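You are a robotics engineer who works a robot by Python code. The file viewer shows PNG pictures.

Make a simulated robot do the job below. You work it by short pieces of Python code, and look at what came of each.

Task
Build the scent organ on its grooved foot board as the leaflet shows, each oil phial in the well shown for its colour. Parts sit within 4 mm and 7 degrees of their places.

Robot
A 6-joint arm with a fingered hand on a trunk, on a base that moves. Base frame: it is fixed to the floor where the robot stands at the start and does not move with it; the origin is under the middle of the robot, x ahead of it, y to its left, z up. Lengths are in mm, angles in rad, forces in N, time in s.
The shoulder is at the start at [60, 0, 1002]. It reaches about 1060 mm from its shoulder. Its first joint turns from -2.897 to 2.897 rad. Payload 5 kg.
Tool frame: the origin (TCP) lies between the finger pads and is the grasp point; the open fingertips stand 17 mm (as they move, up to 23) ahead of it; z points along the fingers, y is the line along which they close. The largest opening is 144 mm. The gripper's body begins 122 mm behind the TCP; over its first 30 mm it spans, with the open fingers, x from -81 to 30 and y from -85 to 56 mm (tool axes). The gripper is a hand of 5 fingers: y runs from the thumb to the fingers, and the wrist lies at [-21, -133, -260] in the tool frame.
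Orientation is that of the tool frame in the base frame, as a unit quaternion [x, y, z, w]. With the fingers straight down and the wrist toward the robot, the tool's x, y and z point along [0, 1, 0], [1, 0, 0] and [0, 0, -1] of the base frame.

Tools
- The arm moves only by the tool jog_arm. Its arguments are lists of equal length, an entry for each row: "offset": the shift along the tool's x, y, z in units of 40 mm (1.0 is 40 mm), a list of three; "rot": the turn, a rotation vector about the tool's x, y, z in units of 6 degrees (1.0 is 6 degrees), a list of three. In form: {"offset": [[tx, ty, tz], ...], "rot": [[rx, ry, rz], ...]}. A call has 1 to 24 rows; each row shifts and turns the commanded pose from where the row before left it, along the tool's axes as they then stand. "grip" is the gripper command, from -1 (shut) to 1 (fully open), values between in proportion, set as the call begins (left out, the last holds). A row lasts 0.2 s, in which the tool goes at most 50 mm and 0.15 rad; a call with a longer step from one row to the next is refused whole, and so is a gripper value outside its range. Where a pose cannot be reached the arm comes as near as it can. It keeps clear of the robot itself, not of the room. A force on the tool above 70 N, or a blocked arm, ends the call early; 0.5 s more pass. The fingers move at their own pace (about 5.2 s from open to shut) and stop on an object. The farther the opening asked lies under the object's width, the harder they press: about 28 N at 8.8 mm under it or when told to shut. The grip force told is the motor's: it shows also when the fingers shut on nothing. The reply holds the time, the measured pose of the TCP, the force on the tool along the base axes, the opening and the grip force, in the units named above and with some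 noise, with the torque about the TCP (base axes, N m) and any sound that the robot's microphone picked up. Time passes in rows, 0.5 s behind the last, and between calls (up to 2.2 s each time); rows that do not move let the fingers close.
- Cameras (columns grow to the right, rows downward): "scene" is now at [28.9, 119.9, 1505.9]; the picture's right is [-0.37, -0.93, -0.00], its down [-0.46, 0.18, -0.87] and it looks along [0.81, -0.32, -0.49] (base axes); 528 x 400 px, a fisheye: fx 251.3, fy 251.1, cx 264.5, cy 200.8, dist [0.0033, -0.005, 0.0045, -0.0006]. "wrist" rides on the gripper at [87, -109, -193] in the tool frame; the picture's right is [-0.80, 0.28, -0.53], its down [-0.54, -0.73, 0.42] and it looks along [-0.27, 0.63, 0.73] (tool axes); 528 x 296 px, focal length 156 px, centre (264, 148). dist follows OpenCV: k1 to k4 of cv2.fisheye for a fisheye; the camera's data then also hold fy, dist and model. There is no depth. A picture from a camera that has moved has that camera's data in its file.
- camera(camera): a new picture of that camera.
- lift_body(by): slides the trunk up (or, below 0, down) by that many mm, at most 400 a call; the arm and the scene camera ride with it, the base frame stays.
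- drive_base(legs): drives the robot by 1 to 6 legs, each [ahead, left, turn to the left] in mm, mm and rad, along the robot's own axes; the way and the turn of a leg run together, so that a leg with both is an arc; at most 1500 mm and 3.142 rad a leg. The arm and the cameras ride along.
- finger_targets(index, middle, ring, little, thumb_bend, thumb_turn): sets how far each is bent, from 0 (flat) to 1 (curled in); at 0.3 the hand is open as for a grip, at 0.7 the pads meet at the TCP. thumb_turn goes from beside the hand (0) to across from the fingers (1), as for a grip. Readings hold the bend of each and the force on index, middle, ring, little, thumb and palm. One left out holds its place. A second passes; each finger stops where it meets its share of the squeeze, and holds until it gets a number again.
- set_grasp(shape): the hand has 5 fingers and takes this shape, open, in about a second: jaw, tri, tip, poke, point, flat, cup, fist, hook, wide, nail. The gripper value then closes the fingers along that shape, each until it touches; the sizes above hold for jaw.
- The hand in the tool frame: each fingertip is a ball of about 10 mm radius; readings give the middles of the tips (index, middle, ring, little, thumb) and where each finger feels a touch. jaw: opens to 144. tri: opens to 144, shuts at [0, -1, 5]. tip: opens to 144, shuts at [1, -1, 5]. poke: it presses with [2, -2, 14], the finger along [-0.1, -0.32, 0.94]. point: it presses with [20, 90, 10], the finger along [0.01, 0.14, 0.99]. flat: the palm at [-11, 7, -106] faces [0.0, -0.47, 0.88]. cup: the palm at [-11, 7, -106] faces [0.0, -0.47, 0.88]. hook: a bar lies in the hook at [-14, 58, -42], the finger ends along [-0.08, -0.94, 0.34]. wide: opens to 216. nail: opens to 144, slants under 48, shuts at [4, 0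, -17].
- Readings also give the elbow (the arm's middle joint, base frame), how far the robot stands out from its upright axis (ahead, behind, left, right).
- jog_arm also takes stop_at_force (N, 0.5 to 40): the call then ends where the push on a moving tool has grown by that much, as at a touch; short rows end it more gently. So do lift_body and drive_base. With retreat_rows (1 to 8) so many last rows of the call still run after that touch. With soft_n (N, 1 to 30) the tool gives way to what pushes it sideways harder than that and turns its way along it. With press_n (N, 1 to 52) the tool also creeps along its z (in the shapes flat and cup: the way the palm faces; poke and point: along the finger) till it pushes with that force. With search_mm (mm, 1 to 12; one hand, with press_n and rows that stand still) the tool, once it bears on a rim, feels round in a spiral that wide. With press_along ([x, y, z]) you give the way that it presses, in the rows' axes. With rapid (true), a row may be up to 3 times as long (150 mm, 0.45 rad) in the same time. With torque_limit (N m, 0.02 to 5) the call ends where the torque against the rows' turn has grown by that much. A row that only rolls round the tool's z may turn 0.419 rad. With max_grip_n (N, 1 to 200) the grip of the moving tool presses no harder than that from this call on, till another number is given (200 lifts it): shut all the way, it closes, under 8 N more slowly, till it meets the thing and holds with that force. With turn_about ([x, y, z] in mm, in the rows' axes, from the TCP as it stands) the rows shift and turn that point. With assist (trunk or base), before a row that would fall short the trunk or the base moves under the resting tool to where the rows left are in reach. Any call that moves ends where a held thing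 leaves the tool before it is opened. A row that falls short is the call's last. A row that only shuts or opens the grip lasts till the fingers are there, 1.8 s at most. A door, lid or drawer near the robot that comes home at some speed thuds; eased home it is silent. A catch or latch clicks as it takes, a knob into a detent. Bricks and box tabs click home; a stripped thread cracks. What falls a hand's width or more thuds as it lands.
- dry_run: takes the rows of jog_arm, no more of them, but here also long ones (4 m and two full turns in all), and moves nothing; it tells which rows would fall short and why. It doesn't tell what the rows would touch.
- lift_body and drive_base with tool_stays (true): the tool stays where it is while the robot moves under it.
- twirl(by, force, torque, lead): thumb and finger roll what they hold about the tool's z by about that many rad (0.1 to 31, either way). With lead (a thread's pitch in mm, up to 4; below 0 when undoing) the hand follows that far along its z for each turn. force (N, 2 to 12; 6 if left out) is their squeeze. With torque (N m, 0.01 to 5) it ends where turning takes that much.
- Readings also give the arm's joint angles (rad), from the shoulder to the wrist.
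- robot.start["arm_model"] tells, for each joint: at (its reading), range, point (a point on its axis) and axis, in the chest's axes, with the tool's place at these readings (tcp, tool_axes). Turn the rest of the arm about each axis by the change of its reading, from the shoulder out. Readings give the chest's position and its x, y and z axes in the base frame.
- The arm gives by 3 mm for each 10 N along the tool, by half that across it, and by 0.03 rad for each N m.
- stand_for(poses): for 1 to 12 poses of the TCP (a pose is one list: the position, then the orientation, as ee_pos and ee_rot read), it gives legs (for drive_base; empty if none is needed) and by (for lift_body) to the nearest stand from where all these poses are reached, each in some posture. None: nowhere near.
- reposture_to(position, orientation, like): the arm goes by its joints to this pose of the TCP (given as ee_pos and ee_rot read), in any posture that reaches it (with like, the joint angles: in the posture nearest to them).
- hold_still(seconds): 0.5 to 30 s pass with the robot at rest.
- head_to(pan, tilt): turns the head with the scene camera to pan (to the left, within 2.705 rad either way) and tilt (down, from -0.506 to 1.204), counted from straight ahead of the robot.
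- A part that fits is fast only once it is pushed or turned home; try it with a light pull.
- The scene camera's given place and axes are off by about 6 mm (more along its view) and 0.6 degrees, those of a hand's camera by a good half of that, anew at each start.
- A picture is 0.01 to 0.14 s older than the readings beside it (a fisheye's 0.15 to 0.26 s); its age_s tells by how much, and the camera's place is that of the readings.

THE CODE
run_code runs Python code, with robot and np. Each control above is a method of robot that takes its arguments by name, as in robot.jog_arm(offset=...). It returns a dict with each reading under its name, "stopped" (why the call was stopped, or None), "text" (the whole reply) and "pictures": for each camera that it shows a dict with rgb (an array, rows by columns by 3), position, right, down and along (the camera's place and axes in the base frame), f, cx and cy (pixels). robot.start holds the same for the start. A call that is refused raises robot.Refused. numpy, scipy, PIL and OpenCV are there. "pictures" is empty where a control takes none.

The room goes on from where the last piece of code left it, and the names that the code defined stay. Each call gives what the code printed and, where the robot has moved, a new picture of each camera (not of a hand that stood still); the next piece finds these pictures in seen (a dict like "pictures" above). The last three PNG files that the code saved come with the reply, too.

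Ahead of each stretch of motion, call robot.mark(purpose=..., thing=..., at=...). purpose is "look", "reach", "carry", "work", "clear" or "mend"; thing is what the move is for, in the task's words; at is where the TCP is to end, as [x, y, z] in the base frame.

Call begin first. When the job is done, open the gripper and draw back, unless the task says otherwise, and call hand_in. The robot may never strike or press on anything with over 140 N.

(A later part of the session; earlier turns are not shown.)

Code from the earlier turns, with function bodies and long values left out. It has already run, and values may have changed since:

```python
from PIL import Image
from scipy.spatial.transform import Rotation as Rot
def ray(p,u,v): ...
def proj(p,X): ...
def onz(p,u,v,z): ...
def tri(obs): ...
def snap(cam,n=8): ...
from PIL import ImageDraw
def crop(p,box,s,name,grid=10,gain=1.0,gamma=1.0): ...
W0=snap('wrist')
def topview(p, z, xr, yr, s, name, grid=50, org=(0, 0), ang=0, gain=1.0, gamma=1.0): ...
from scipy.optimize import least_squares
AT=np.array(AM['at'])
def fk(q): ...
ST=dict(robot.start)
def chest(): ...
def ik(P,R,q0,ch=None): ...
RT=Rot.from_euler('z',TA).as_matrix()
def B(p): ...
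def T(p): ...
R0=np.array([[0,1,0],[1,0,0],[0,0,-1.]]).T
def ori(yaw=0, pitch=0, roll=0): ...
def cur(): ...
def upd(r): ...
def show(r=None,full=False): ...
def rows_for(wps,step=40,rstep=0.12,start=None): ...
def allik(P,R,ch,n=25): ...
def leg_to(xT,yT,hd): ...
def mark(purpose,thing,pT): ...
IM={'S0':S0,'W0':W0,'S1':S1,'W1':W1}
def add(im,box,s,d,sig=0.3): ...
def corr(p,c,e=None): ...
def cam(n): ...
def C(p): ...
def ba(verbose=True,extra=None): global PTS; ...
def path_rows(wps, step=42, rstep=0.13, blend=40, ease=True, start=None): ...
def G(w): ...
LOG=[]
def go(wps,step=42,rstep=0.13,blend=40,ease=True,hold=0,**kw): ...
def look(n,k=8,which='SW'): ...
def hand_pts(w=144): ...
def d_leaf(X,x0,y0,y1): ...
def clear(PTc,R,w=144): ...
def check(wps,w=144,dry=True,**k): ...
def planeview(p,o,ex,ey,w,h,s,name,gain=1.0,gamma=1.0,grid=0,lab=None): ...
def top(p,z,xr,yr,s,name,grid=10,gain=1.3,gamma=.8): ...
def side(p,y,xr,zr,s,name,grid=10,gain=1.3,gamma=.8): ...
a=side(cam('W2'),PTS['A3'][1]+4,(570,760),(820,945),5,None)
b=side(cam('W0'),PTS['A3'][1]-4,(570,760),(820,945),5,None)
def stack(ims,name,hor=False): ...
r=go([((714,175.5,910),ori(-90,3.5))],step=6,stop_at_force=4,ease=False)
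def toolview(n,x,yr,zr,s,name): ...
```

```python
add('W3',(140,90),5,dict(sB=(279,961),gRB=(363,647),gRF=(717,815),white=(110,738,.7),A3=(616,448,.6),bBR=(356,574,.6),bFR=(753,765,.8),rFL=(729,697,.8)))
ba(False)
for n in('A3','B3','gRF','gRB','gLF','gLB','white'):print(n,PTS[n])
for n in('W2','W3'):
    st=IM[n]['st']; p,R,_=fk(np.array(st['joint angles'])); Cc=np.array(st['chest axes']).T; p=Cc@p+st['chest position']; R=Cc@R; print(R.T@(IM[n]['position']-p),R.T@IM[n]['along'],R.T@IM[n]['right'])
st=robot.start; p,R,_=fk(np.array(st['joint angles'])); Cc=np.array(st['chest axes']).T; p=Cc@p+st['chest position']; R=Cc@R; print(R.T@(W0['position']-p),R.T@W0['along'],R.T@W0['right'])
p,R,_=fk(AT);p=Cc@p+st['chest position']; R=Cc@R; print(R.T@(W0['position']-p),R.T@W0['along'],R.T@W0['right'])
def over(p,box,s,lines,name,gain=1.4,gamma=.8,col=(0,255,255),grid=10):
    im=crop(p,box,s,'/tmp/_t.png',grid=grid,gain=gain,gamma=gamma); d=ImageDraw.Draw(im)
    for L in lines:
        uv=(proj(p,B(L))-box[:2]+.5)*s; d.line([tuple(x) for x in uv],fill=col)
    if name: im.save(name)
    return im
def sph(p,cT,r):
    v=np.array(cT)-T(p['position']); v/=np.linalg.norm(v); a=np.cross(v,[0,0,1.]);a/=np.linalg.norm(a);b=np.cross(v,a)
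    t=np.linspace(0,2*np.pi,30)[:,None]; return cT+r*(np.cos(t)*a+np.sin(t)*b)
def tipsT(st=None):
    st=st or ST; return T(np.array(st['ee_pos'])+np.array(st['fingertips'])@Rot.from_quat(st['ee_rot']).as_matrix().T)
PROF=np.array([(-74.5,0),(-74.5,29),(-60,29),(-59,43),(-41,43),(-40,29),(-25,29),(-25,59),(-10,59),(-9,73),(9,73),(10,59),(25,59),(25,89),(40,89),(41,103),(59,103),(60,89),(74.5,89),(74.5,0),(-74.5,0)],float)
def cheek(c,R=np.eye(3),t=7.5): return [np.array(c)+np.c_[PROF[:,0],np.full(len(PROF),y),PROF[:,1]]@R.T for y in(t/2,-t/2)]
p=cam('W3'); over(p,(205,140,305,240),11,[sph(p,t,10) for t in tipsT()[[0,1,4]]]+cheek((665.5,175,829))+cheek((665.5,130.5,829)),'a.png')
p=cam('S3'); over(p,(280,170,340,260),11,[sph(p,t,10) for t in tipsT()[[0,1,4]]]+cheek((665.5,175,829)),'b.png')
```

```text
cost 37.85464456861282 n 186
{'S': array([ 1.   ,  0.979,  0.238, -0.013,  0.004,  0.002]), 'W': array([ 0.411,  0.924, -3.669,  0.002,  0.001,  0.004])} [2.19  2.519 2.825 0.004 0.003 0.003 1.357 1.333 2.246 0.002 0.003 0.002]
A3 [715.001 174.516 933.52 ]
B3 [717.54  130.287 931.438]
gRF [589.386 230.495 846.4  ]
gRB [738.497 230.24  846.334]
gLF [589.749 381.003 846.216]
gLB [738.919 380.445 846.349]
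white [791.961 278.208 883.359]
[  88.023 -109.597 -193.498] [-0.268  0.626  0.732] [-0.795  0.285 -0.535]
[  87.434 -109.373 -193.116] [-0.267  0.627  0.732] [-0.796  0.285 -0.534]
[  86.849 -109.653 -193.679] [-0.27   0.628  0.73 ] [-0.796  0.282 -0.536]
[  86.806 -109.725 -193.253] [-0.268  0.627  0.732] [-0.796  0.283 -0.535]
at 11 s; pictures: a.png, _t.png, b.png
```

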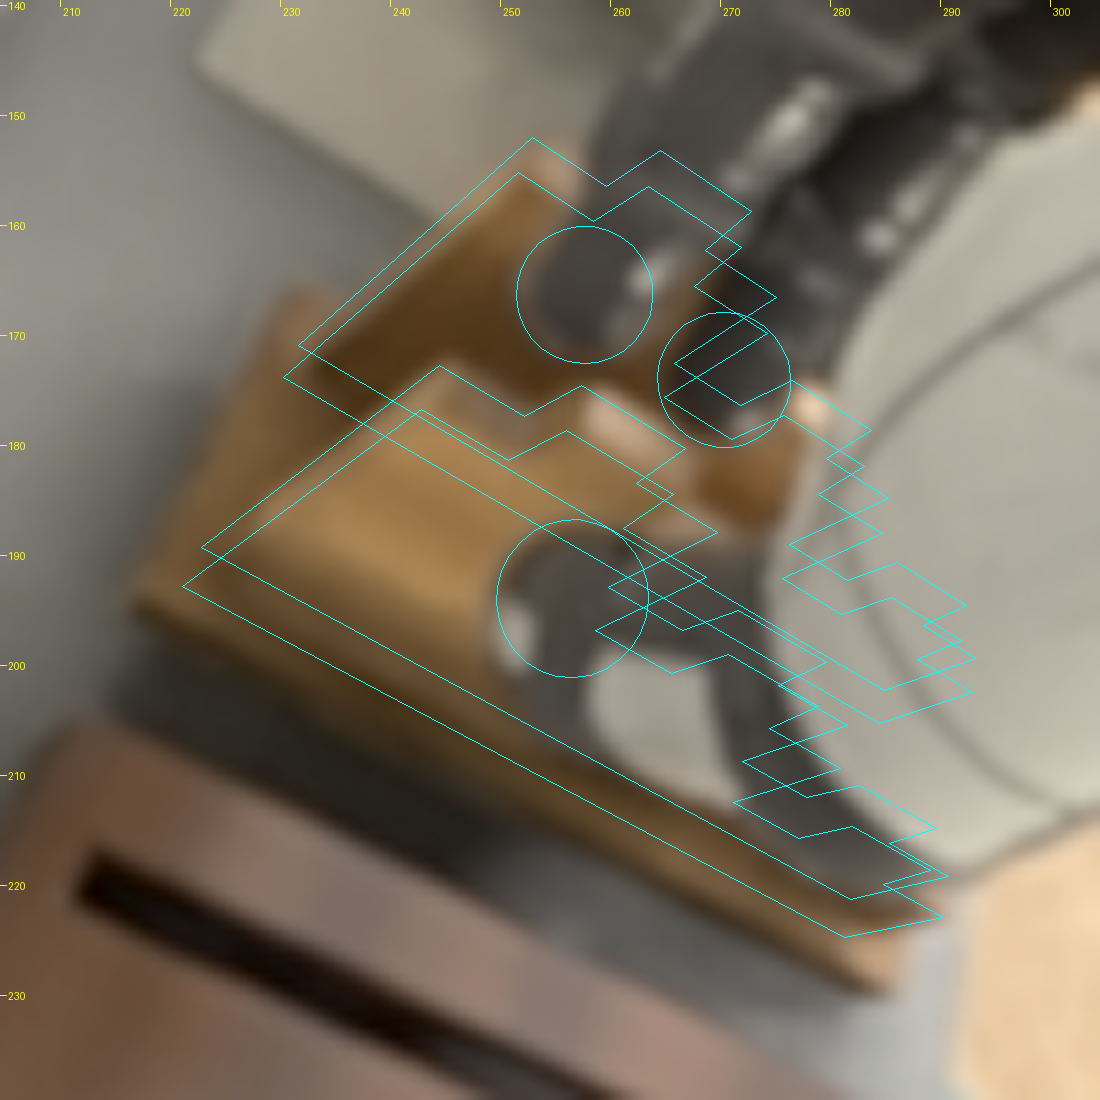

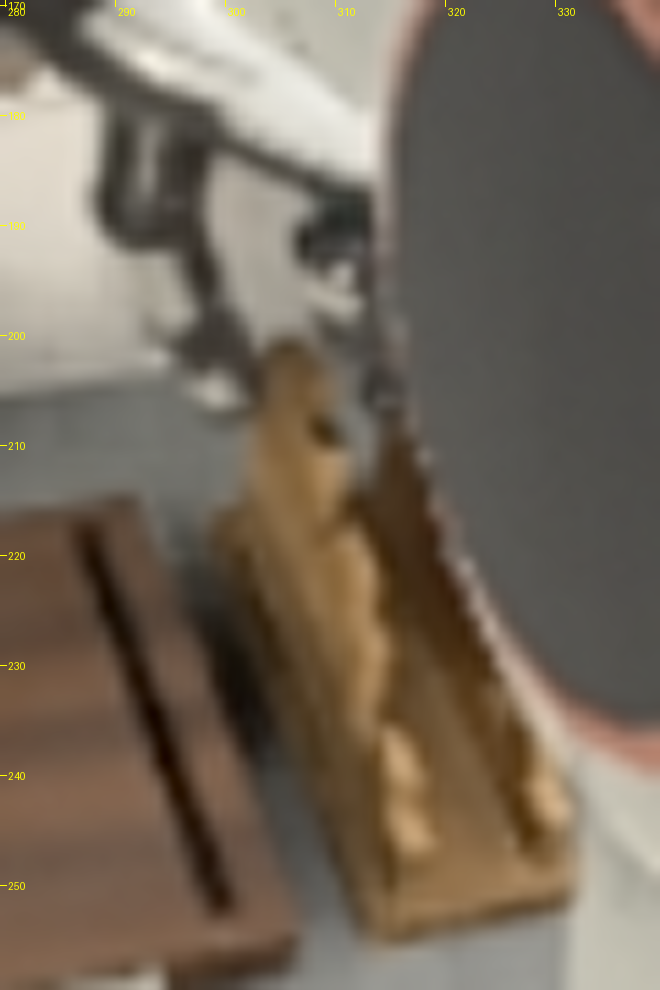

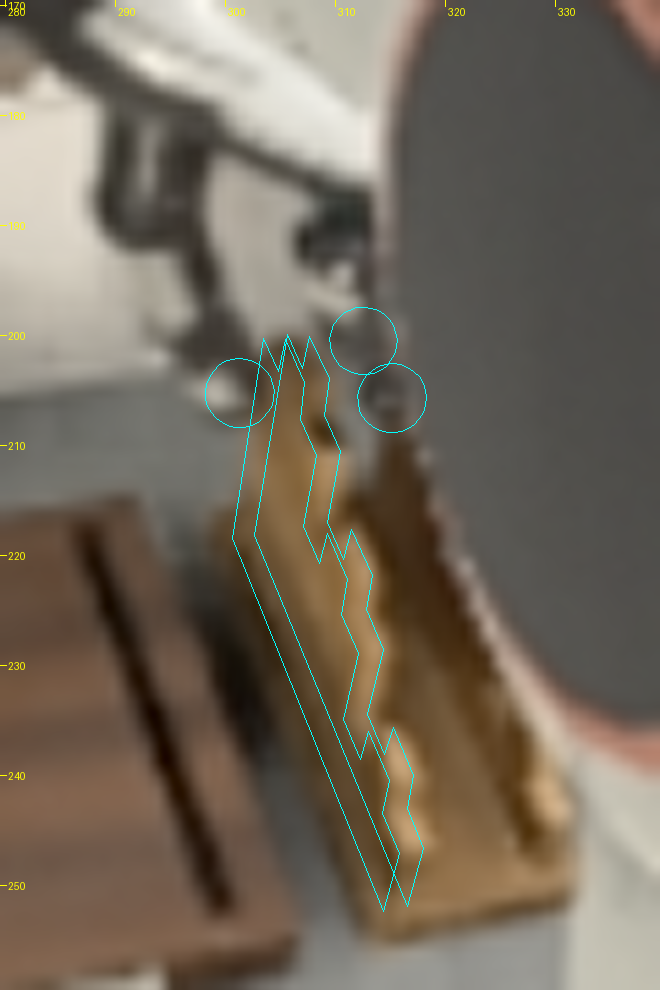

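```python
CT=np.array([87.1,-109.5,-193.2]); _M=np.array([[-.7961,.2835,-.5347],[-.5426,-.7257,.423],[-.2681,.6269,.7316]]).T
_U,_,_V=np.linalg.svd(_M); CR=_U@_V
def tcp_of(p):
    M=np.stack([p['right'],p['down'],p['along']],1); U,_,V=np.linalg.svd(M); R=U@V@CR.T
    return p['position']-R@CT,R
def cur(): return tcp_of(robot.camera(camera='wrist')['pictures']['wrist'])
def ypr(R):
    e=Rot.from_matrix(R0.T@RT.T@R).as_euler('ZXY',degrees=True); return np.array([-e[0],-e[1],e[2]])
def show(r=None,full=False):
    r=r or ST; P,R=cur()
    print('t',r['clock'],'stop',(r['stopped'] or '')[:160],'T',T(P).round(1),'ypr',ypr(R).round(1),'(ee',T(r['ee_pos']).round(1),') F',T(r.get('mean force',r['force'])).round(1),'tq',T(r['wrist_torque']).round(2),'w',r['width'],'g',r['grip_force'],'ff',r['finger forces'])
    for k in r:
        if k not in robot.start and not k.startswith(('joints allow','mean force','stopped in')): print('  ',k,r[k])
    if full: print(r['text'])
def go(wps,step=42,rstep=0.13,blend=40,ease=True,hold=0,**kw):
    off,rot,poses=path_rows(wps,step,rstep,blend,ease)
    off+= [[0,0,0]]*hold; rot+=[[0,0,0]]*hold
    r=upd(robot.jog_arm(offset=off,rot=rot,**kw)); show(r); LOG.append({k:v for k,v in r.items() if k!='pictures'}); LOG[-1]['true']=cur()
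    return r
def still(n=1,**kw):
    r=upd(robot.jog_arm(offset=[[0,0,0]]*n,rot=[[0,0,0]]*n,**kw)); show(r); return r
def tipsT(n=None):
    P,R=tcp_of(IM[n]) if n else cur(); st=IM[n]['st'] if n else ST
    return T(P+np.array(st['fingertips'])@R.T)
_crop=crop
def over(p,box,s,lines,name,gain=1.4,gamma=.8,col=(0,255,255),grid=10):
    im=crop(p,box,s,'/tmp/_t.bmp',grid=grid,gain=gain,gamma=gamma); d=ImageDraw.Draw(im)
    for L in lines:
        uv=(proj(p,B(L))-box[:2]+.5)*s; d.line([tuple(x) for x in uv],fill=col)
    if name: im.save(name)
    return im
mark('mend','first stepped side of the scent organ',[715,175,927])
r=go([((716,178,954),ori(-90,3.5))],step=25)
r=upd(robot.set_grasp(shape='tip'));show(r);print(r['fingertips'],r['bend'])
r=go([((716,175.5,950),ori(-90,3.5))],grip=G(16),hold=18);print(r['fingertips'],r['bend'])
look(4)
p=cam('W4'); over(p,(205,110,325,240),8,[sph(p,t,10) for t in tipsT()[[0,1,4]]]+cheek((665,175,829)),'a.png')
```

```text
t 11.8 stop  T [717.1 178.2 953.4] ypr [-90.1   3.3   0.2] (ee [715.1 178.4 953.1] ) F [-0.3 -0.3 -0.4] tq [-0.    0.04  0.  ] w 21.6 g 0.0 ff [0.1, 0.0, 0.0, 0.1, 0.0, 0.0]
t 12.7 stop  T [715.4 177.7 953.3] ypr [-90.2   3.3   0.3] (ee [714.9 178.9 954.4] ) F [ 0.3 -0.3  0.5] tq [-0.04  0.02 -0.01] w 132.4 g 0.1 ff [0.1, 0.1, 0.1, 0.0, 0.0, 0.0]
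[[1.2, 81.9, 3.9], [-12.9, -4.6, -64.0], [-36.1, -9.7, -79.2], [-51.0, -11.7, -88.3], [-0.1, -79.9, 3.0]] [0.31, 0.92, 0.95, 0.96, 0.32, 0.98]
t 17.9 stop  T [715.9 174.7 949.7] ypr [-89.6   3.2   0.2] (ee [717.5 175.  950. ] ) F [ 0.1 -0.   0. ] tq [0.   0.   0.02] w 15.5 g 0.0 ff [0.0, 0.0, 0.0, 0.1, 0.1, 0.0]
[[0.7, 17.1, 5.9], [-13.1, -5.0, -66.5], [-35.2, -9.9, -79.2], [-52.5, -11.2, -87.8], [-0.6, -20.5, 3.2]] [0.65, 0.93, 0.95, 0.96, 0.65, 1.0]
at 18 s; pictures: scene, wrist, a.png
```

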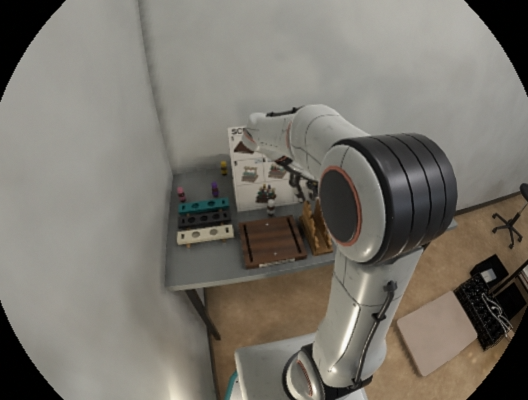

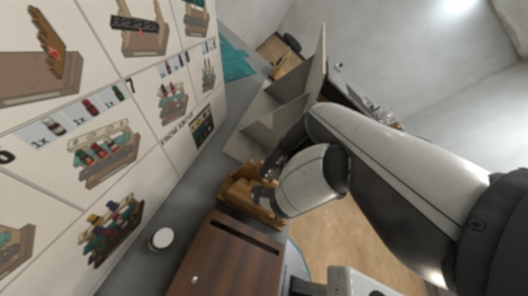

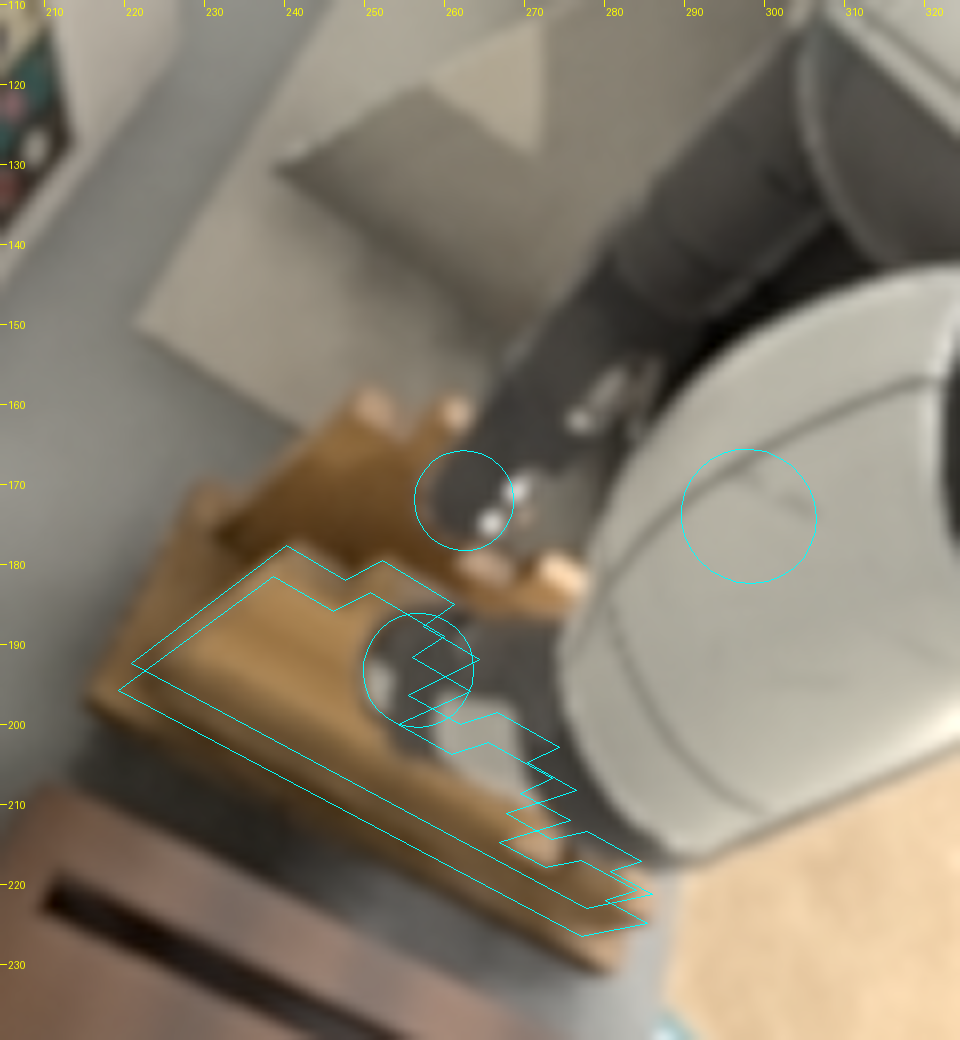

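```python
def fkpose(st):
    p,R,_=fk(np.array(st['joint angles'])); Cc=np.array(st['chest axes']).T; return Cc@p+st['chest position'],Cc@R
def meas(st,w):
    a=tcp_of(w); b=(np.array(st['ee_pos']),Rot.from_quat(st['ee_rot']).as_matrix()); c=fkpose(st); return a,b,c
def fuse(st,w):
    m=meas(st,w); return np.mean([x[0] for x in m],0),Rot.from_matrix([x[1] for x in m]).mean().as_matrix()
def cur(): return fuse(ST,robot.camera(camera='wrist')['pictures']['wrist'])
def tipsT(n=None):
    P,R=fuse(IM[n]['st'],IM[n]) if n else cur(); st=IM[n]['st'] if n else ST
    return T(P+np.array(st['fingertips'])@R.T)
for n in('W2','W3','W4'): print([np.r_[T(x[0]),ypr(x[1])].round(2) for x in meas(IM[n]['st'],IM[n])])
mark('reach','first stepped side of the scent organ',[715,174,927])
r=go([((715,173.8,927),ori(-90,4.5))],step=5,stop_at_force=3,ease=False)
if not r['stopped']:
    r=still(3,grip=-1,max_grip_n=12); print(r['fingertips'],tipsT())
look(5)
p=cam('W5'); over(p,(205,110,325,240),8,cheek((665,175,829)),'a.png')
```

```text
[array([707.38, 188.99, 988.6 , -90.04,   3.01,   0.02]), array([706.49, 188.65, 988.3 , -89.93,   3.21,   0.17]), array([706.57, 188.67, 988.37, -90.06,   3.09,   0.07])]
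[array([713.77, 174.4 , 929.68, -90.08,   3.66,  -0.33]), array([712.7 , 174.03, 930.6 , -90.14,   3.62,  -0.35]), array([713.14, 174.53, 929.91, -90.14,   3.69,  -0.38])]
[array([715.86, 174.73, 949.66, -89.62,   3.22,   0.19]), array([717.52, 174.96, 950.  , -89.7 ,   3.23,   0.05]), array([716.78, 175.82, 950.38, -89.58,   3.34,   0.14])]
t 19.3 stop  T [715.2 173.2 927.9] ypr [-90.1   4.4  -0.2] (ee [714.7 173.3 928.5] ) F [-0.2  0.7  0.1] tq [-0.01 -0.02 -0.04] w 15.5 g 0.1 ff [0.0, 0.2, 0.1, 0.0, 0.0, 0.0]
t 21.0 stop  T [715.  173.3 927.8] ypr [-90.1   4.4  -0.2] (ee [714.5 173.5 928.4] ) F [-0.3  0.1  0.2] tq [-0.    0.01 -0.04] w 8.2 g 12.2 ff [9.8, 0.0, 0.0, 0.0, 9.8, 0.1]
   touch [[2.1, 4.4, 5.8], None, None, None, [0.3, -5.1, 4.6]]
[[1.3, 10.7, 5.1], [-12.2, -4.6, -79.9], [-35.0, -7.6, -91.2], [-52.6, -8.2, -98.9], [0.2, -14.0, 3.2]] [[ 716.249  162.199  923.542]
 [ 703.12   184.017 1007.166]
 [ 680.372  187.94  1018.287]
 [ 662.804  189.179 1025.983]
 [ 715.218  186.975  923.544]]
at 21 s; pictures: scene, wrist, a.png
```

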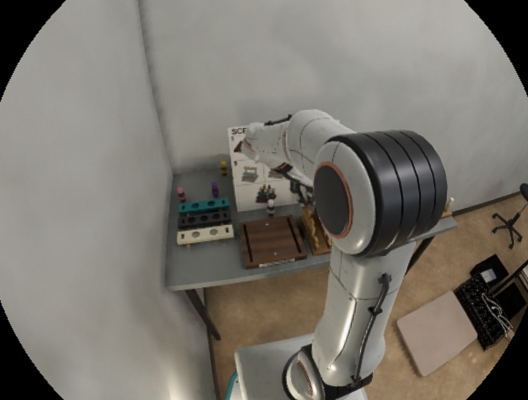

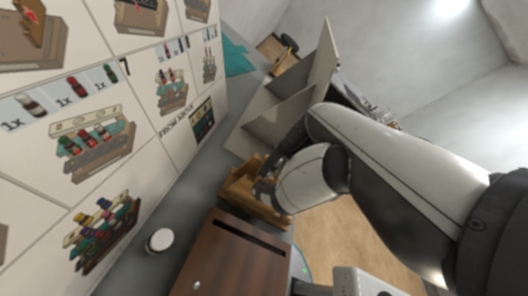

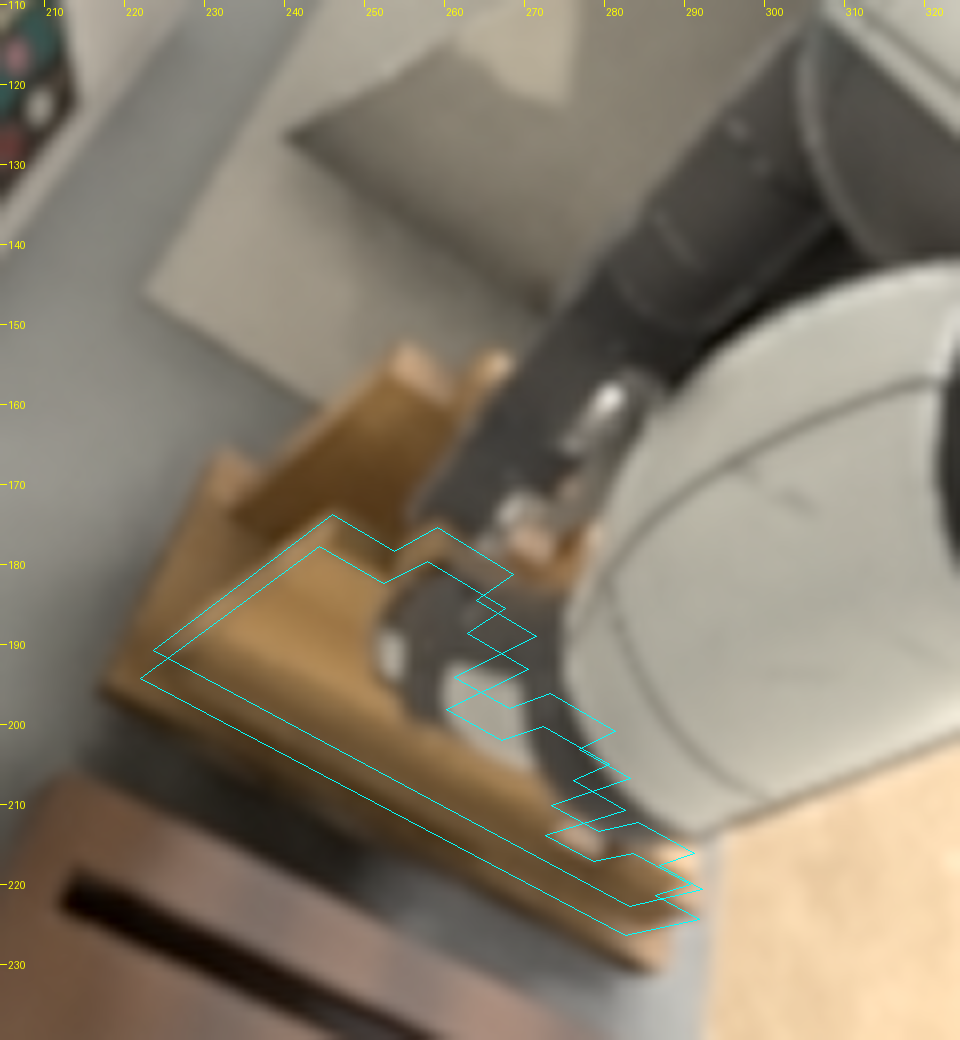

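```python
mark('carry','first stepped side into the left groove',[714,380,938])
r=go([((715,173.3,948),None)],step=8,ease=False)
r=go([((715,178,972),None),((714.3,379.5,968),ori(-90,4.5))],step=35,blend=20)
print(r['fingertips'])
look(6)
p=cam('W6'); over(p,(180,130,330,270),7,cheek((664.3,380.7,869)),'a.png')
p=cam('S6'); over(p,(200,160,300,280),8,cheek((664.3,380.7,869)),'b.png')
```

```text
t 22.0 stop  T [714.9 175.  949.3] ypr [-90.1   4.4  -0.1] (ee [714.5 175.7 949.6] ) F [-0.3  0.3 -0.3] tq [-0.02 -0.   -0.03] w 8.2 g 12.0 ff [9.9, 0.0, 0.0, 0.0, 9.9, 0.0]
   touch [[1.5, 4.1, 4.4], None, None, None, [-0.2, -5.2, 3.6]]
t 24.2 stop  T [713.3 379.6 965.4] ypr [-90.2   4.8   0.1] (ee [712.8 380.1 965. ] ) F [ 0.8  0.1 -0.2] tq [ 0.02 -0.    0.02] w 8.2 g 12.1 ff [9.7, 0.0, 0.0, 0.0, 9.8, 0.0]
   touch [[0.9, 3.9, 4.9], None, None, None, [-1.1, -4.0, 3.6]]
[[1.3, 10.7, 5.1], [-11.4, -3.8, -82.8], [-35.5, -7.4, -93.0], [-52.0, -8.8, -100.5], [0.2, -14.0, 3.2]]
at 24 s; pictures: scene, wrist, a.png, b.png
```

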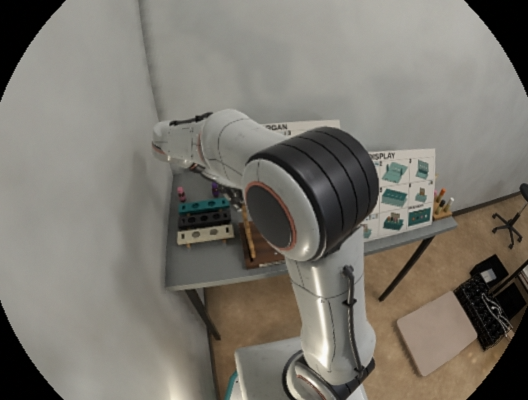

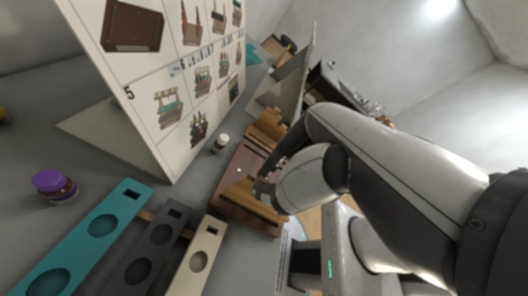

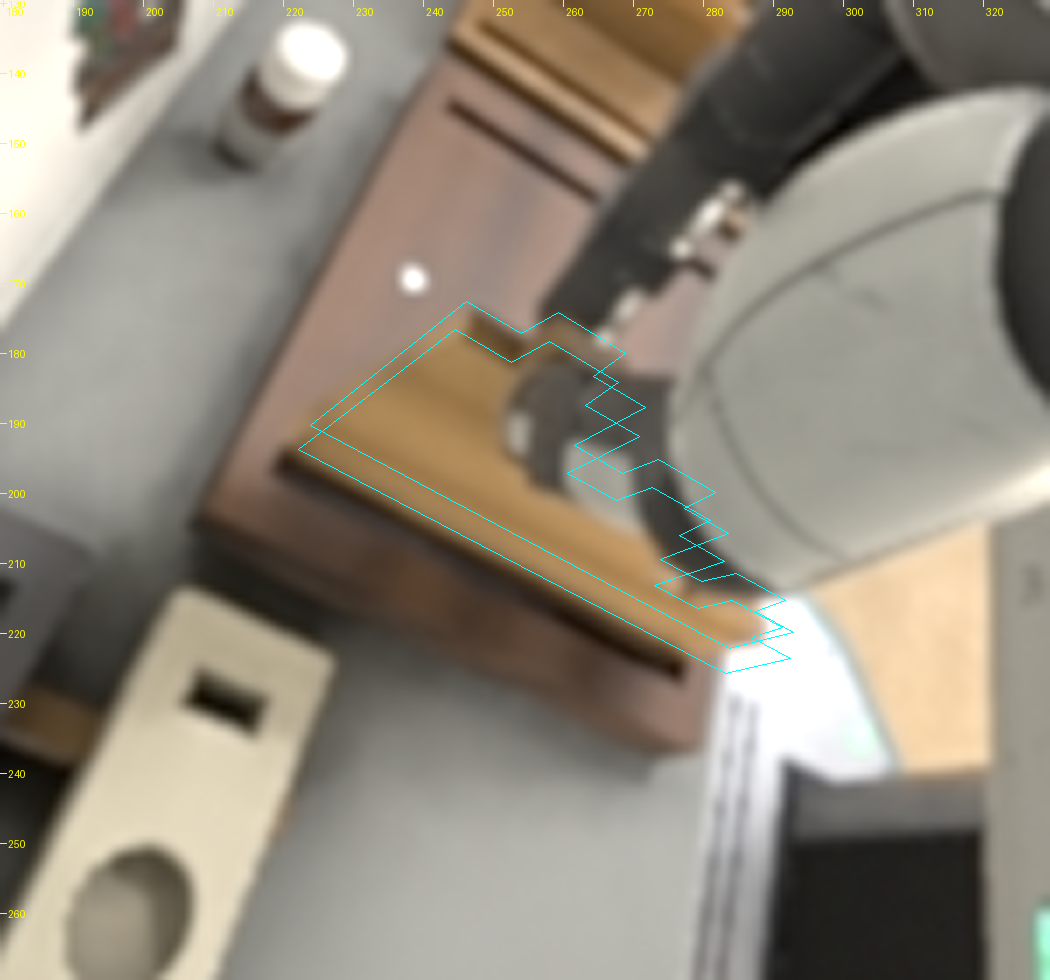

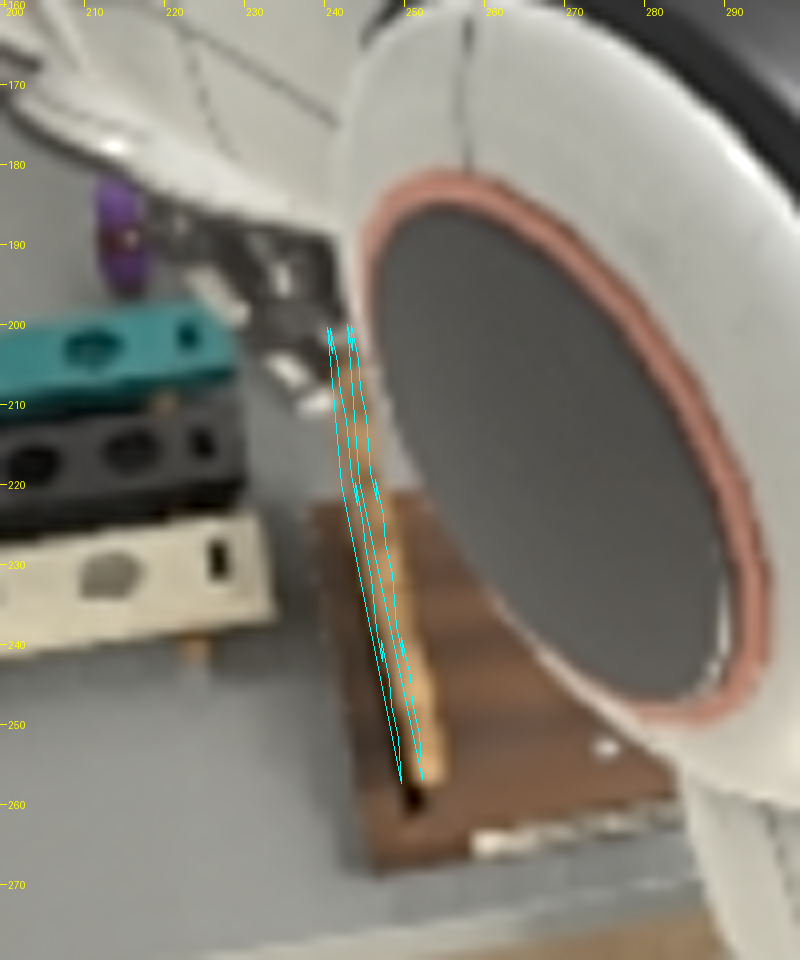

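```python
look(6,20)
crop(IM['W6'],(200,135,305,245),11,'a.png',grid=5,gain=1.5,gamma=.9)
crop(IM['S6'],(215,195,285,275),14,'b.png',grid=5,gain=1.6,gamma=.9)
crop(IM['W6'],(0,140,240,296),5,'c.png',grid=10,gain=1.8,gamma=.8)
```

```text
at 24 s; pictures: a.png, b.png, c.png
```

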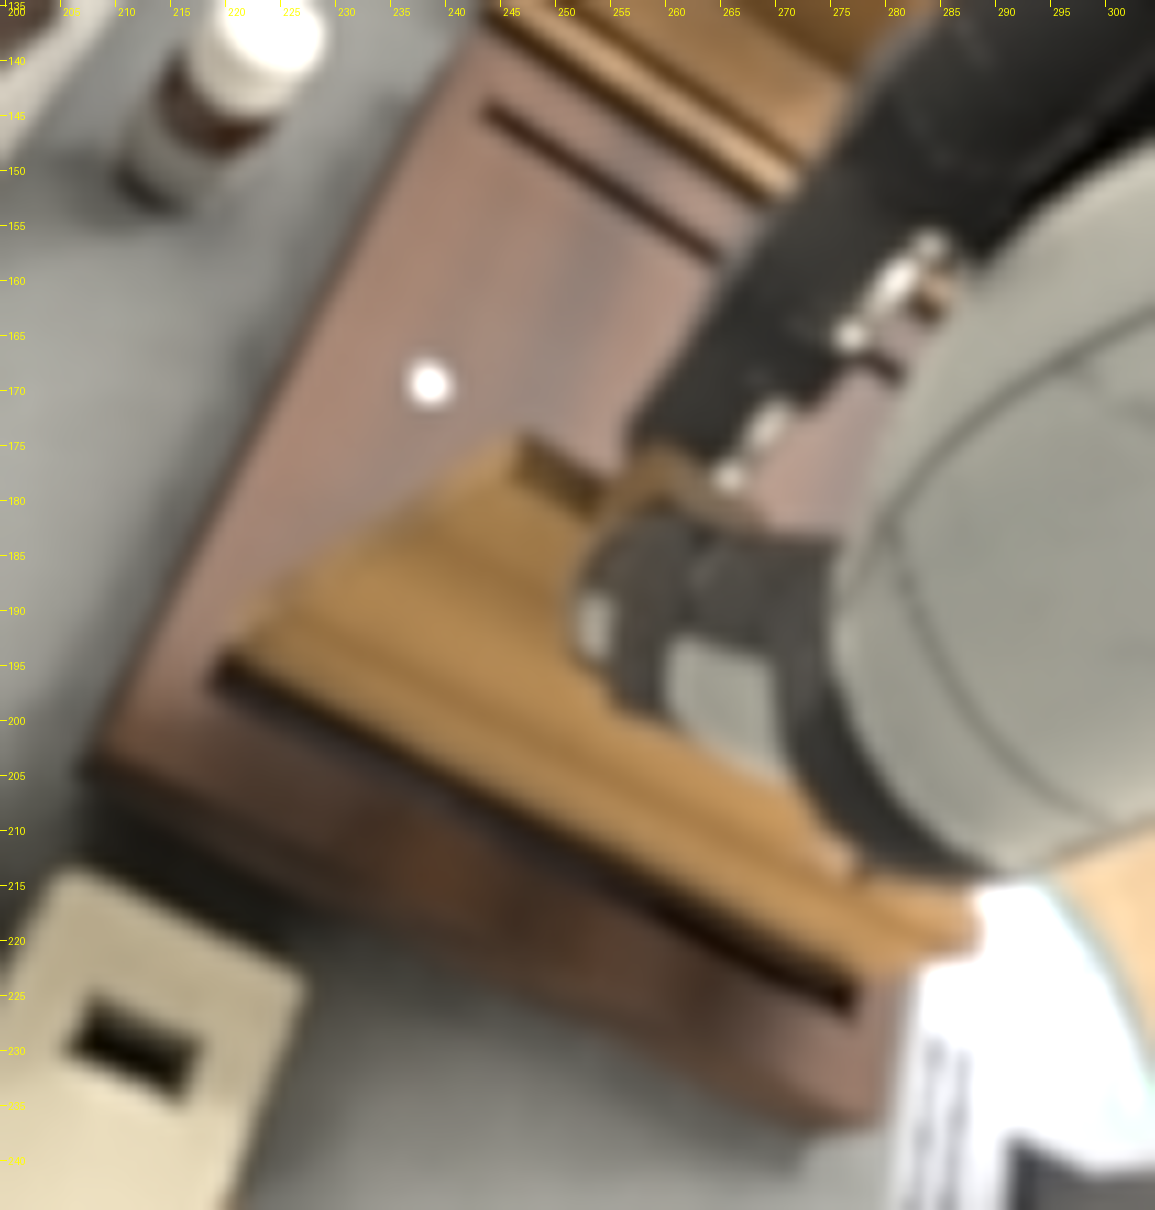

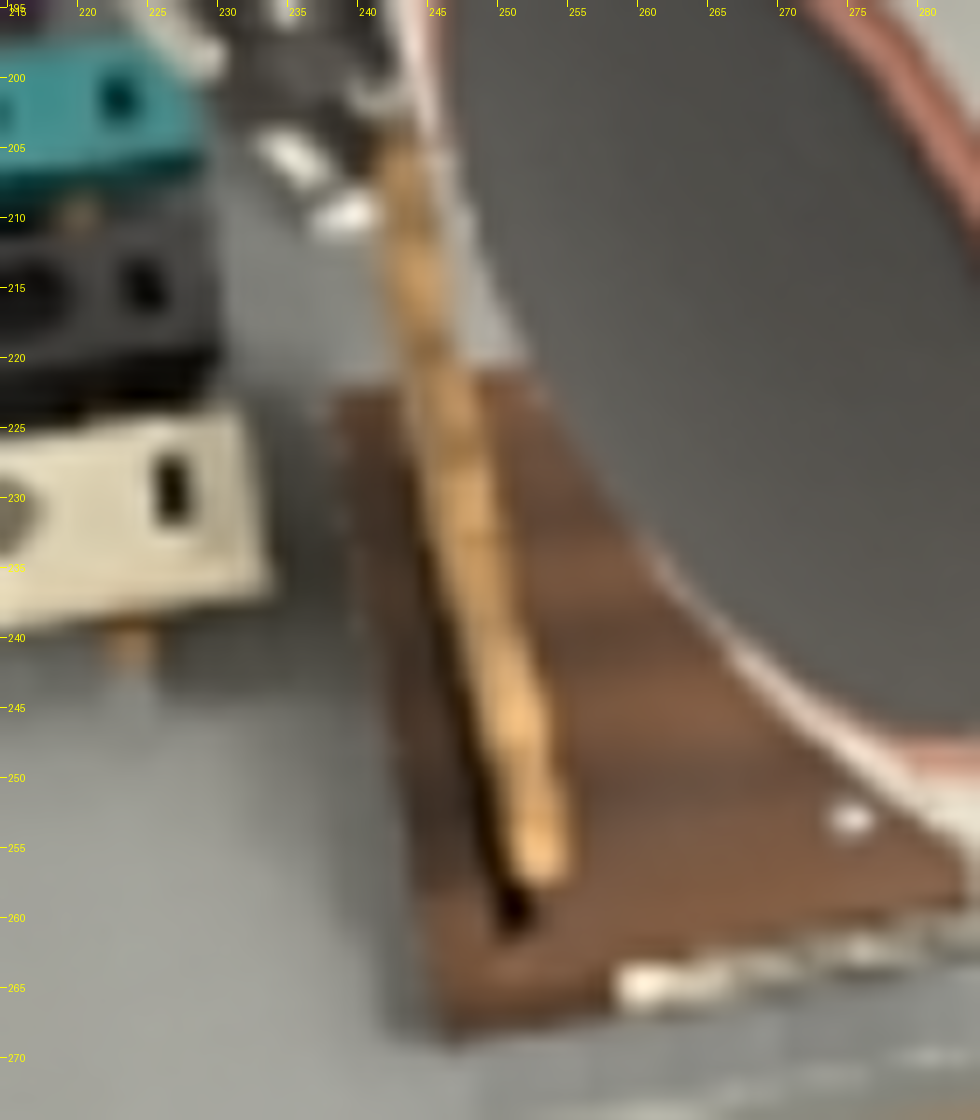

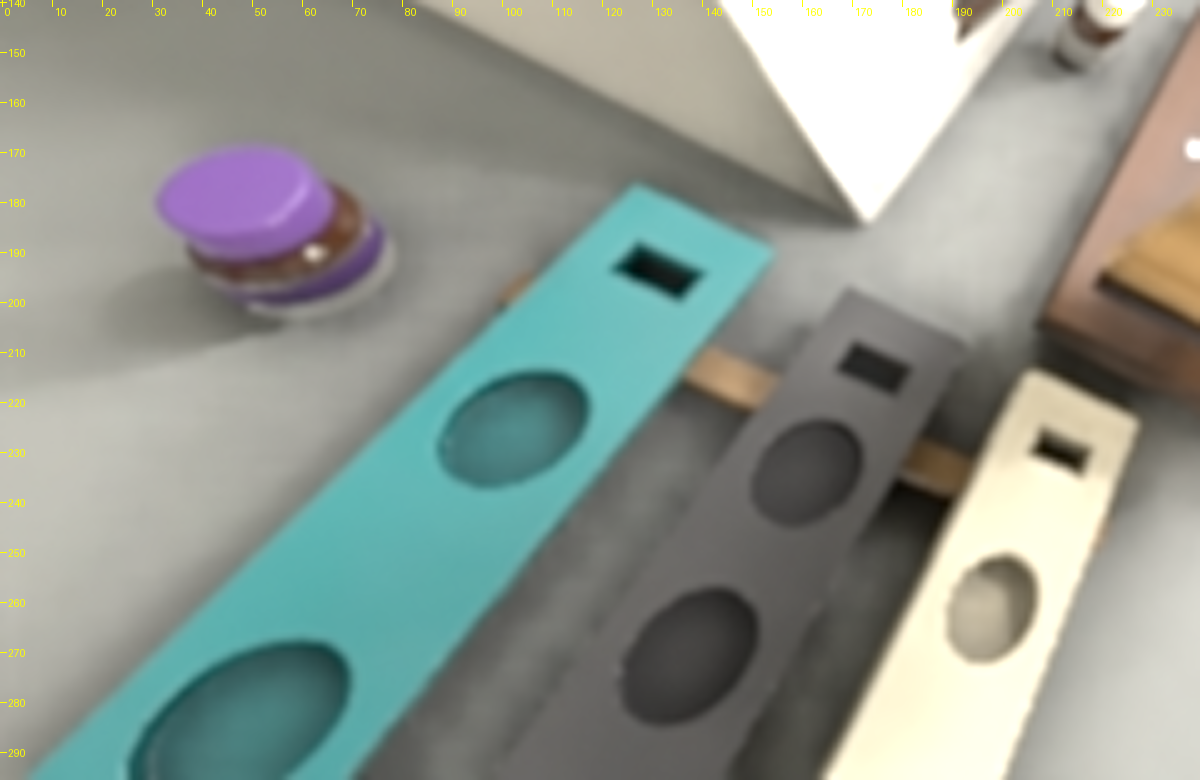

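```python
add('W6',(200,135),11,dict(sB=(429,384),gRB=(484,104),gLB=(213,670),gLF=(858,1001),gRF=(902,379,.5),cSR=(133,1050)))
add('W6',(0,140),5,dict(tSR=(659,271),kSR=(874,368),kW3=(807,471,.4),kW2=(691,654,.4),cW2=(993,607,.4),tW2=(515,428,.4),purple=(235,191,.7),lBL=(866,225,.6)))
add('S1',(165,155),10,dict(tW2=(459,491),tW1=(299,515),kW1=(263,657)))
add('S6',(215,195),14,dict(sF=(851,819),gLF=(516,937),cSR=(171,490),kSR=(147,287),tSR=(119,100)))
ba(False)
for n in('A3','B3','gRF','gRB','gLF','gLB','white','purple','cSR','kSR','tSR'):print(n,PTS[n])
def px(box,s,xy): return np.array(box[:2])+np.array(xy)/s-.5
def rowedges(p,v,u0,u1,ch):
    a=ch[v,u0:u1]; x=np.arange(u0,u1); xx=np.linspace(u0,u1-1,20*(u1-u0))
    from scipy.interpolate import CubicSpline
    g=CubicSpline(x,a)(xx,1); return xx[g.argmax()],xx[g.argmin()]
p=cam('S6'); ch=p['f32'][...,0]-p['f32'][...,2]
ED=[]
for v in range(212,257,2):
    uc=int(244+(v-212)*9/44); l,r_=rowedges(p,v,uc-4,uc+6,ch); ED.append((v,l,r_)); print(v,round(l,2),round(r_,2),round(r_-l,2),end=' | ')
```

```text
cost 68.42586443219842 n 224
{'S': array([ 1.259,  0.58 ,  0.042, -0.014,  0.003,  0.002]), 'W': array([ 0.296,  1.052, -2.657,  0.001,  0.   ,  0.004])} [2.101 2.395 2.444 0.003 0.002 0.002 1.272 1.275 1.998 0.002 0.002 0.002]
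A3 [714.995 174.371 932.862]
B3 [717.555 130.158 930.767]
gRF [589.756 230.353 845.85 ]
gRB [738.517 230.041 845.893]
gLF [589.683 380.732 845.804]
gLB [738.838 380.365 845.841]
white [791.899 277.94  882.808]
purple [929.179 466.834 884.384]
cSR [724.542 440.582 848.29 ]
kSR [792.401 440.279 848.348]
tSR [860.17  440.025 848.376]
212 241.81 245.88 4.07 | 214 242.17 246.33 4.16 | 216 242.4 246.42 4.03 | 218 242.4 246.61 4.21 | 220 242.9 247.51 4.61 | 222 243.63 248.38 4.75 | 224 245.39 248.87 3.48 | 226 245.21 249.6 4.39 | 228 245.08 249.69 4.61 | 230 245.31 249.83 4.52 | 232 245.76 250.11 4.34 | 234 246.13 250.38 4.25 | 236 246.58 250.74 4.16 | 238 247.22 251.15 3.93 | 240 247.67 251.83 4.16 | 242 248.22 252.51 4.3 | 244 248.76 253.01 4.25 | 246 249.26 253.6 4.34 | 248 249.62 253.74 4.12 | 250 250.26 254.19 3.93 | 252 250.67 254.65 3.98 | 254 250.89 254.74 3.84 | 256 251.22 254.83 3.62 |
at 24 s; pictures: none, as the robot has not moved
```

```python
def prof(L=74.3,h=29):
    return np.array([(-L,0),(-L,h),(-59,h),(-58.5,h+14),(-41.5,h+14),(-41,h),(-25,h),(-25,h+30),(-9,h+30),(-8.5,h+44),(8.5,h+44),(9,h+30),(25,h+30),(25,h+60),(41,h+60),(41.5,h+74),(58.5,h+74),(59,h+60),(L,h+60),(L,0),(-L,0)],float)
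def cheek(c,R=np.eye(3),t=8,L=74.3,h=29):
    PF=prof(L,h); return [np.array(c)+np.c_[PF[:,0],np.full(len(PF),y),PF[:,1]]@R.T for y in(t/2,-t/2)]
def rowspan(p,lines,v):
    us=[]
    for L in lines:
        uv=proj(p,B(L))
        for a,b in zip(uv[:-1],uv[1:]):
            if (a[1]-v)*(b[1]-v)<0: us.append(a[0]+(b[0]-a[0])*(v-a[1])/(b[1]-a[1]))
    return (min(us),max(us)) if us else None
def linedist(p,A,B_,uv):
    a,b=proj(p,B([A,B_])); d=(b-a)/np.linalg.norm(b-a); return d[0]*(uv[1]-a[1])-d[1]*(uv[0]-a[0])
pw,ps=cam('W6'),cam('S6'); bx=(200,135)
mid=tipsT('W6')[[0,4]].mean(0)
def res(x):
    c=x[:3];R=Rot.from_euler('xyz',x[3:6],degrees=True).as_matrix();L,h=x[6:8];t=8
    W=lambda q:c+R@q; r=[]
    for q,xy,s in [((L,-4,h+60),(522,428),.4),((L,4,h+60),(507,473),.5),((L,4,0),(232,652),.6),((-L,4,0),(875,984),1),((-L,4,h),(978,952),.7),((58.5,-4,h+74),(662,447),1),((41.5,-4,h+74),(765,515),1)]:
        r+=list((proj(pw,B(W(q)))[0]-px(bx,11,xy))/s)
    for xy in[(300,690),(500,797),(700,900),(820,962)]: r.append(linedist(pw,W((L,4,0)),W((-L,4,0)),px(bx,11,xy))/.5)
    for v,l,r_ in ED[:-2]:
        s=rowspan(ps,cheek(c,R,t,L,h),v); r.append(((s[0]+s[1])/2-(l+r_)/2)/.4 if s else 0)
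    g=R.T@(mid-c); r+=[(g[0]-50.7)/1.5,g[1]/.7,(g[2]-(h+74-8.5))/1.5,(L-74.2)/.7,(h-29)/2]
    return np.array(r)
s=least_squares(res,[664,378,866,0,0,2,74.3,29],loss='soft_l1');print(s.x,np.sqrt(np.diag(np.linalg.inv(s.jac.T@s.jac))),s.fun.round(1))
x=s.x;Rc=Rot.from_euler('xyz',x[3:6],degrees=True).as_matrix()
over(pw,(200,135,305,245),9,cheek(x[:3],Rc,8,*x[6:8]),'a.png'); over(ps,(215,195,285,275),12,cheek(x[:3],Rc,8,*x[6:8]),'b.png')
print('ends',x[:3]+Rc@[x[6],0,0],x[:3]+Rc@[-x[6],0,0])
```

```text
[667.771 376.024 856.643  -1.126  -3.13    2.118  74.071  35.178] [1.219 0.795 2.851 0.968 0.763 0.541 0.594 3.54 ] [ 0.1  0.1 -0.3  0.8 -1.3 -0.3 -1.1 -1.1  0.9 -0.3  0.6  0.2 -0.1 -0.7
  0.2  1.3  1.6  1.9  0.6  0.3  0.4  0.7 -0.4 -0.7 -2.3 -1.8 -0.9 -0.2
  0.2  0.3  0.1 -0.4 -0.6 -0.3 -0.3 -0.6 -0.4 -0.5 -0.3  0.9  1.7  0.8
 -0.2  3.1]
ends [741.681 378.758 860.688] [593.861 373.291 852.599]
at 24 s; pictures: a.png, b.png
```

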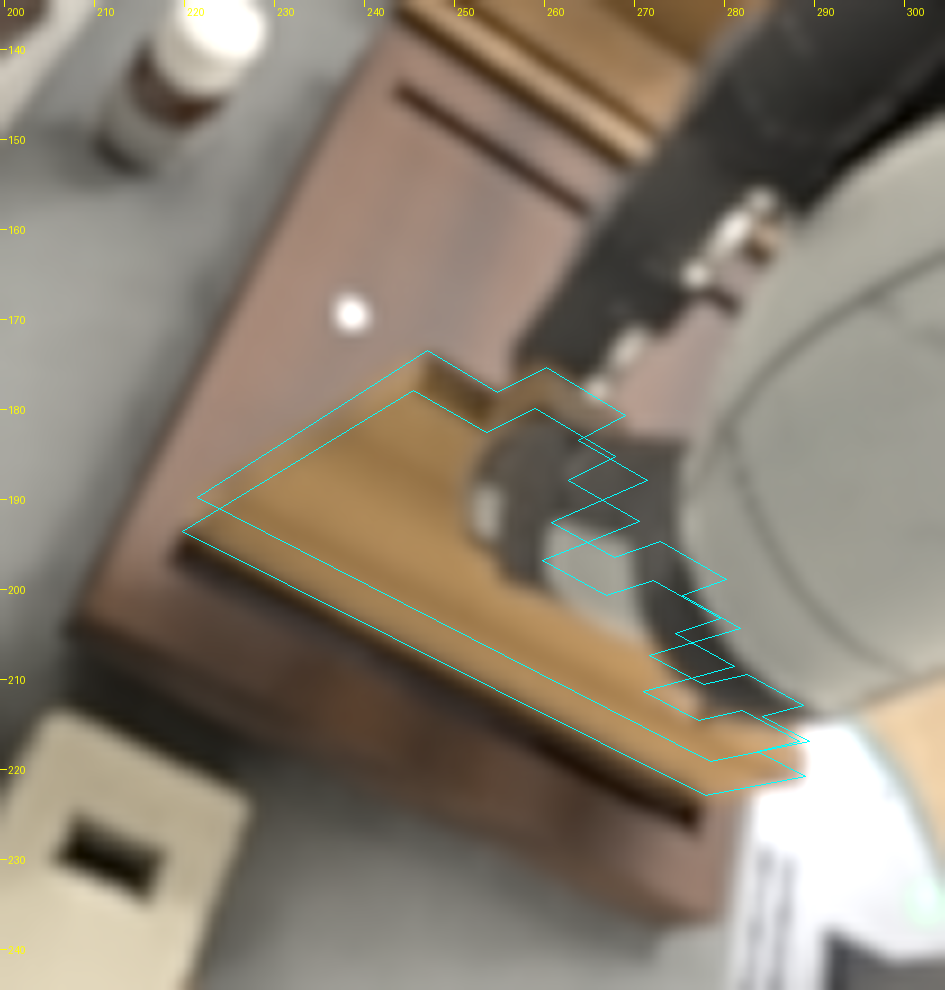

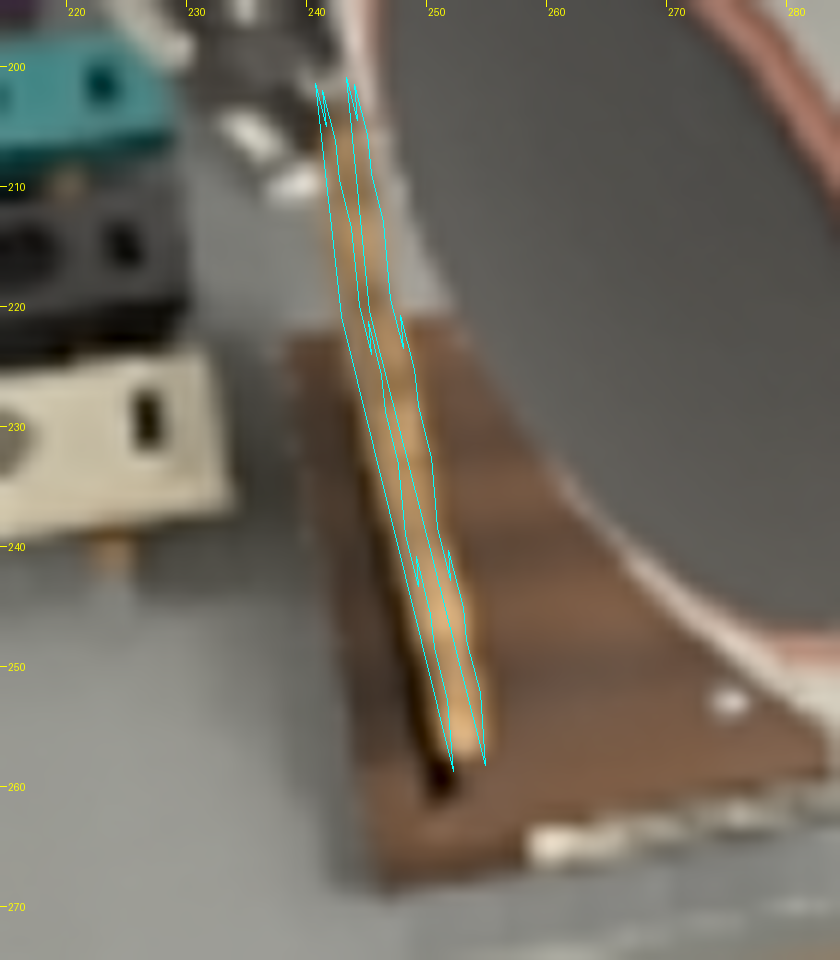

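```python
def tcp_for(c0,Rc0,c1,Rc1,P=None):
    P,R=P or cur(); D=Rc1@Rc0.T
    return np.array(c1)+D@(T(P)-c0), RT@D@RT.T@R
E=lambda *a:Rot.from_euler('xyz',a,degrees=True).as_matrix()
c1=np.array([667.0,380.55,853.5]);R1=E(0,-3.1,-.14)
tg=tcp_for(x[:3],Rc,c1,R1);print(tg[0],ypr(tg[1]))
r=go([tg],step=3,rstep=.02)
look(7,16)
over(C(IM['W7']),(200,135,305,245),11,cheek(c1,R1,8,74.1,35),'a.png',grid=5); 
stack([crop(IM['S7'],(225,195,280,275),12,'/tmp/t.bmp',grid=5,gain=1.6,gamma=.9),over(C(IM['S7']),(225,195,280,275),12,cheek(c1,R1,8,74.1,35)+[[PTS['gLF'],PTS['gLB']]],None)],'b.png',True)
```

```text
[712.656 380.28  962.22 ] [-92.427   3.642   0.014]
t 25.3 stop  T [713.  380.  963.6] ypr [-92.3   3.7  -0.1] (ee [713.2 380.5 963.5] ) F [-0.  -1.  -0.9] tq [-0.02 -0.06  0.03] w 8.2 g 12.3 ff [9.8, 0.0, 0.0, 0.0, 9.9, 0.1]
   touch [[1.4, 4.2, 5.5], None, None, None, [-0.6, -4.6, 3.7]]
at 25 s; pictures: scene, wrist, a.png, b.png
```

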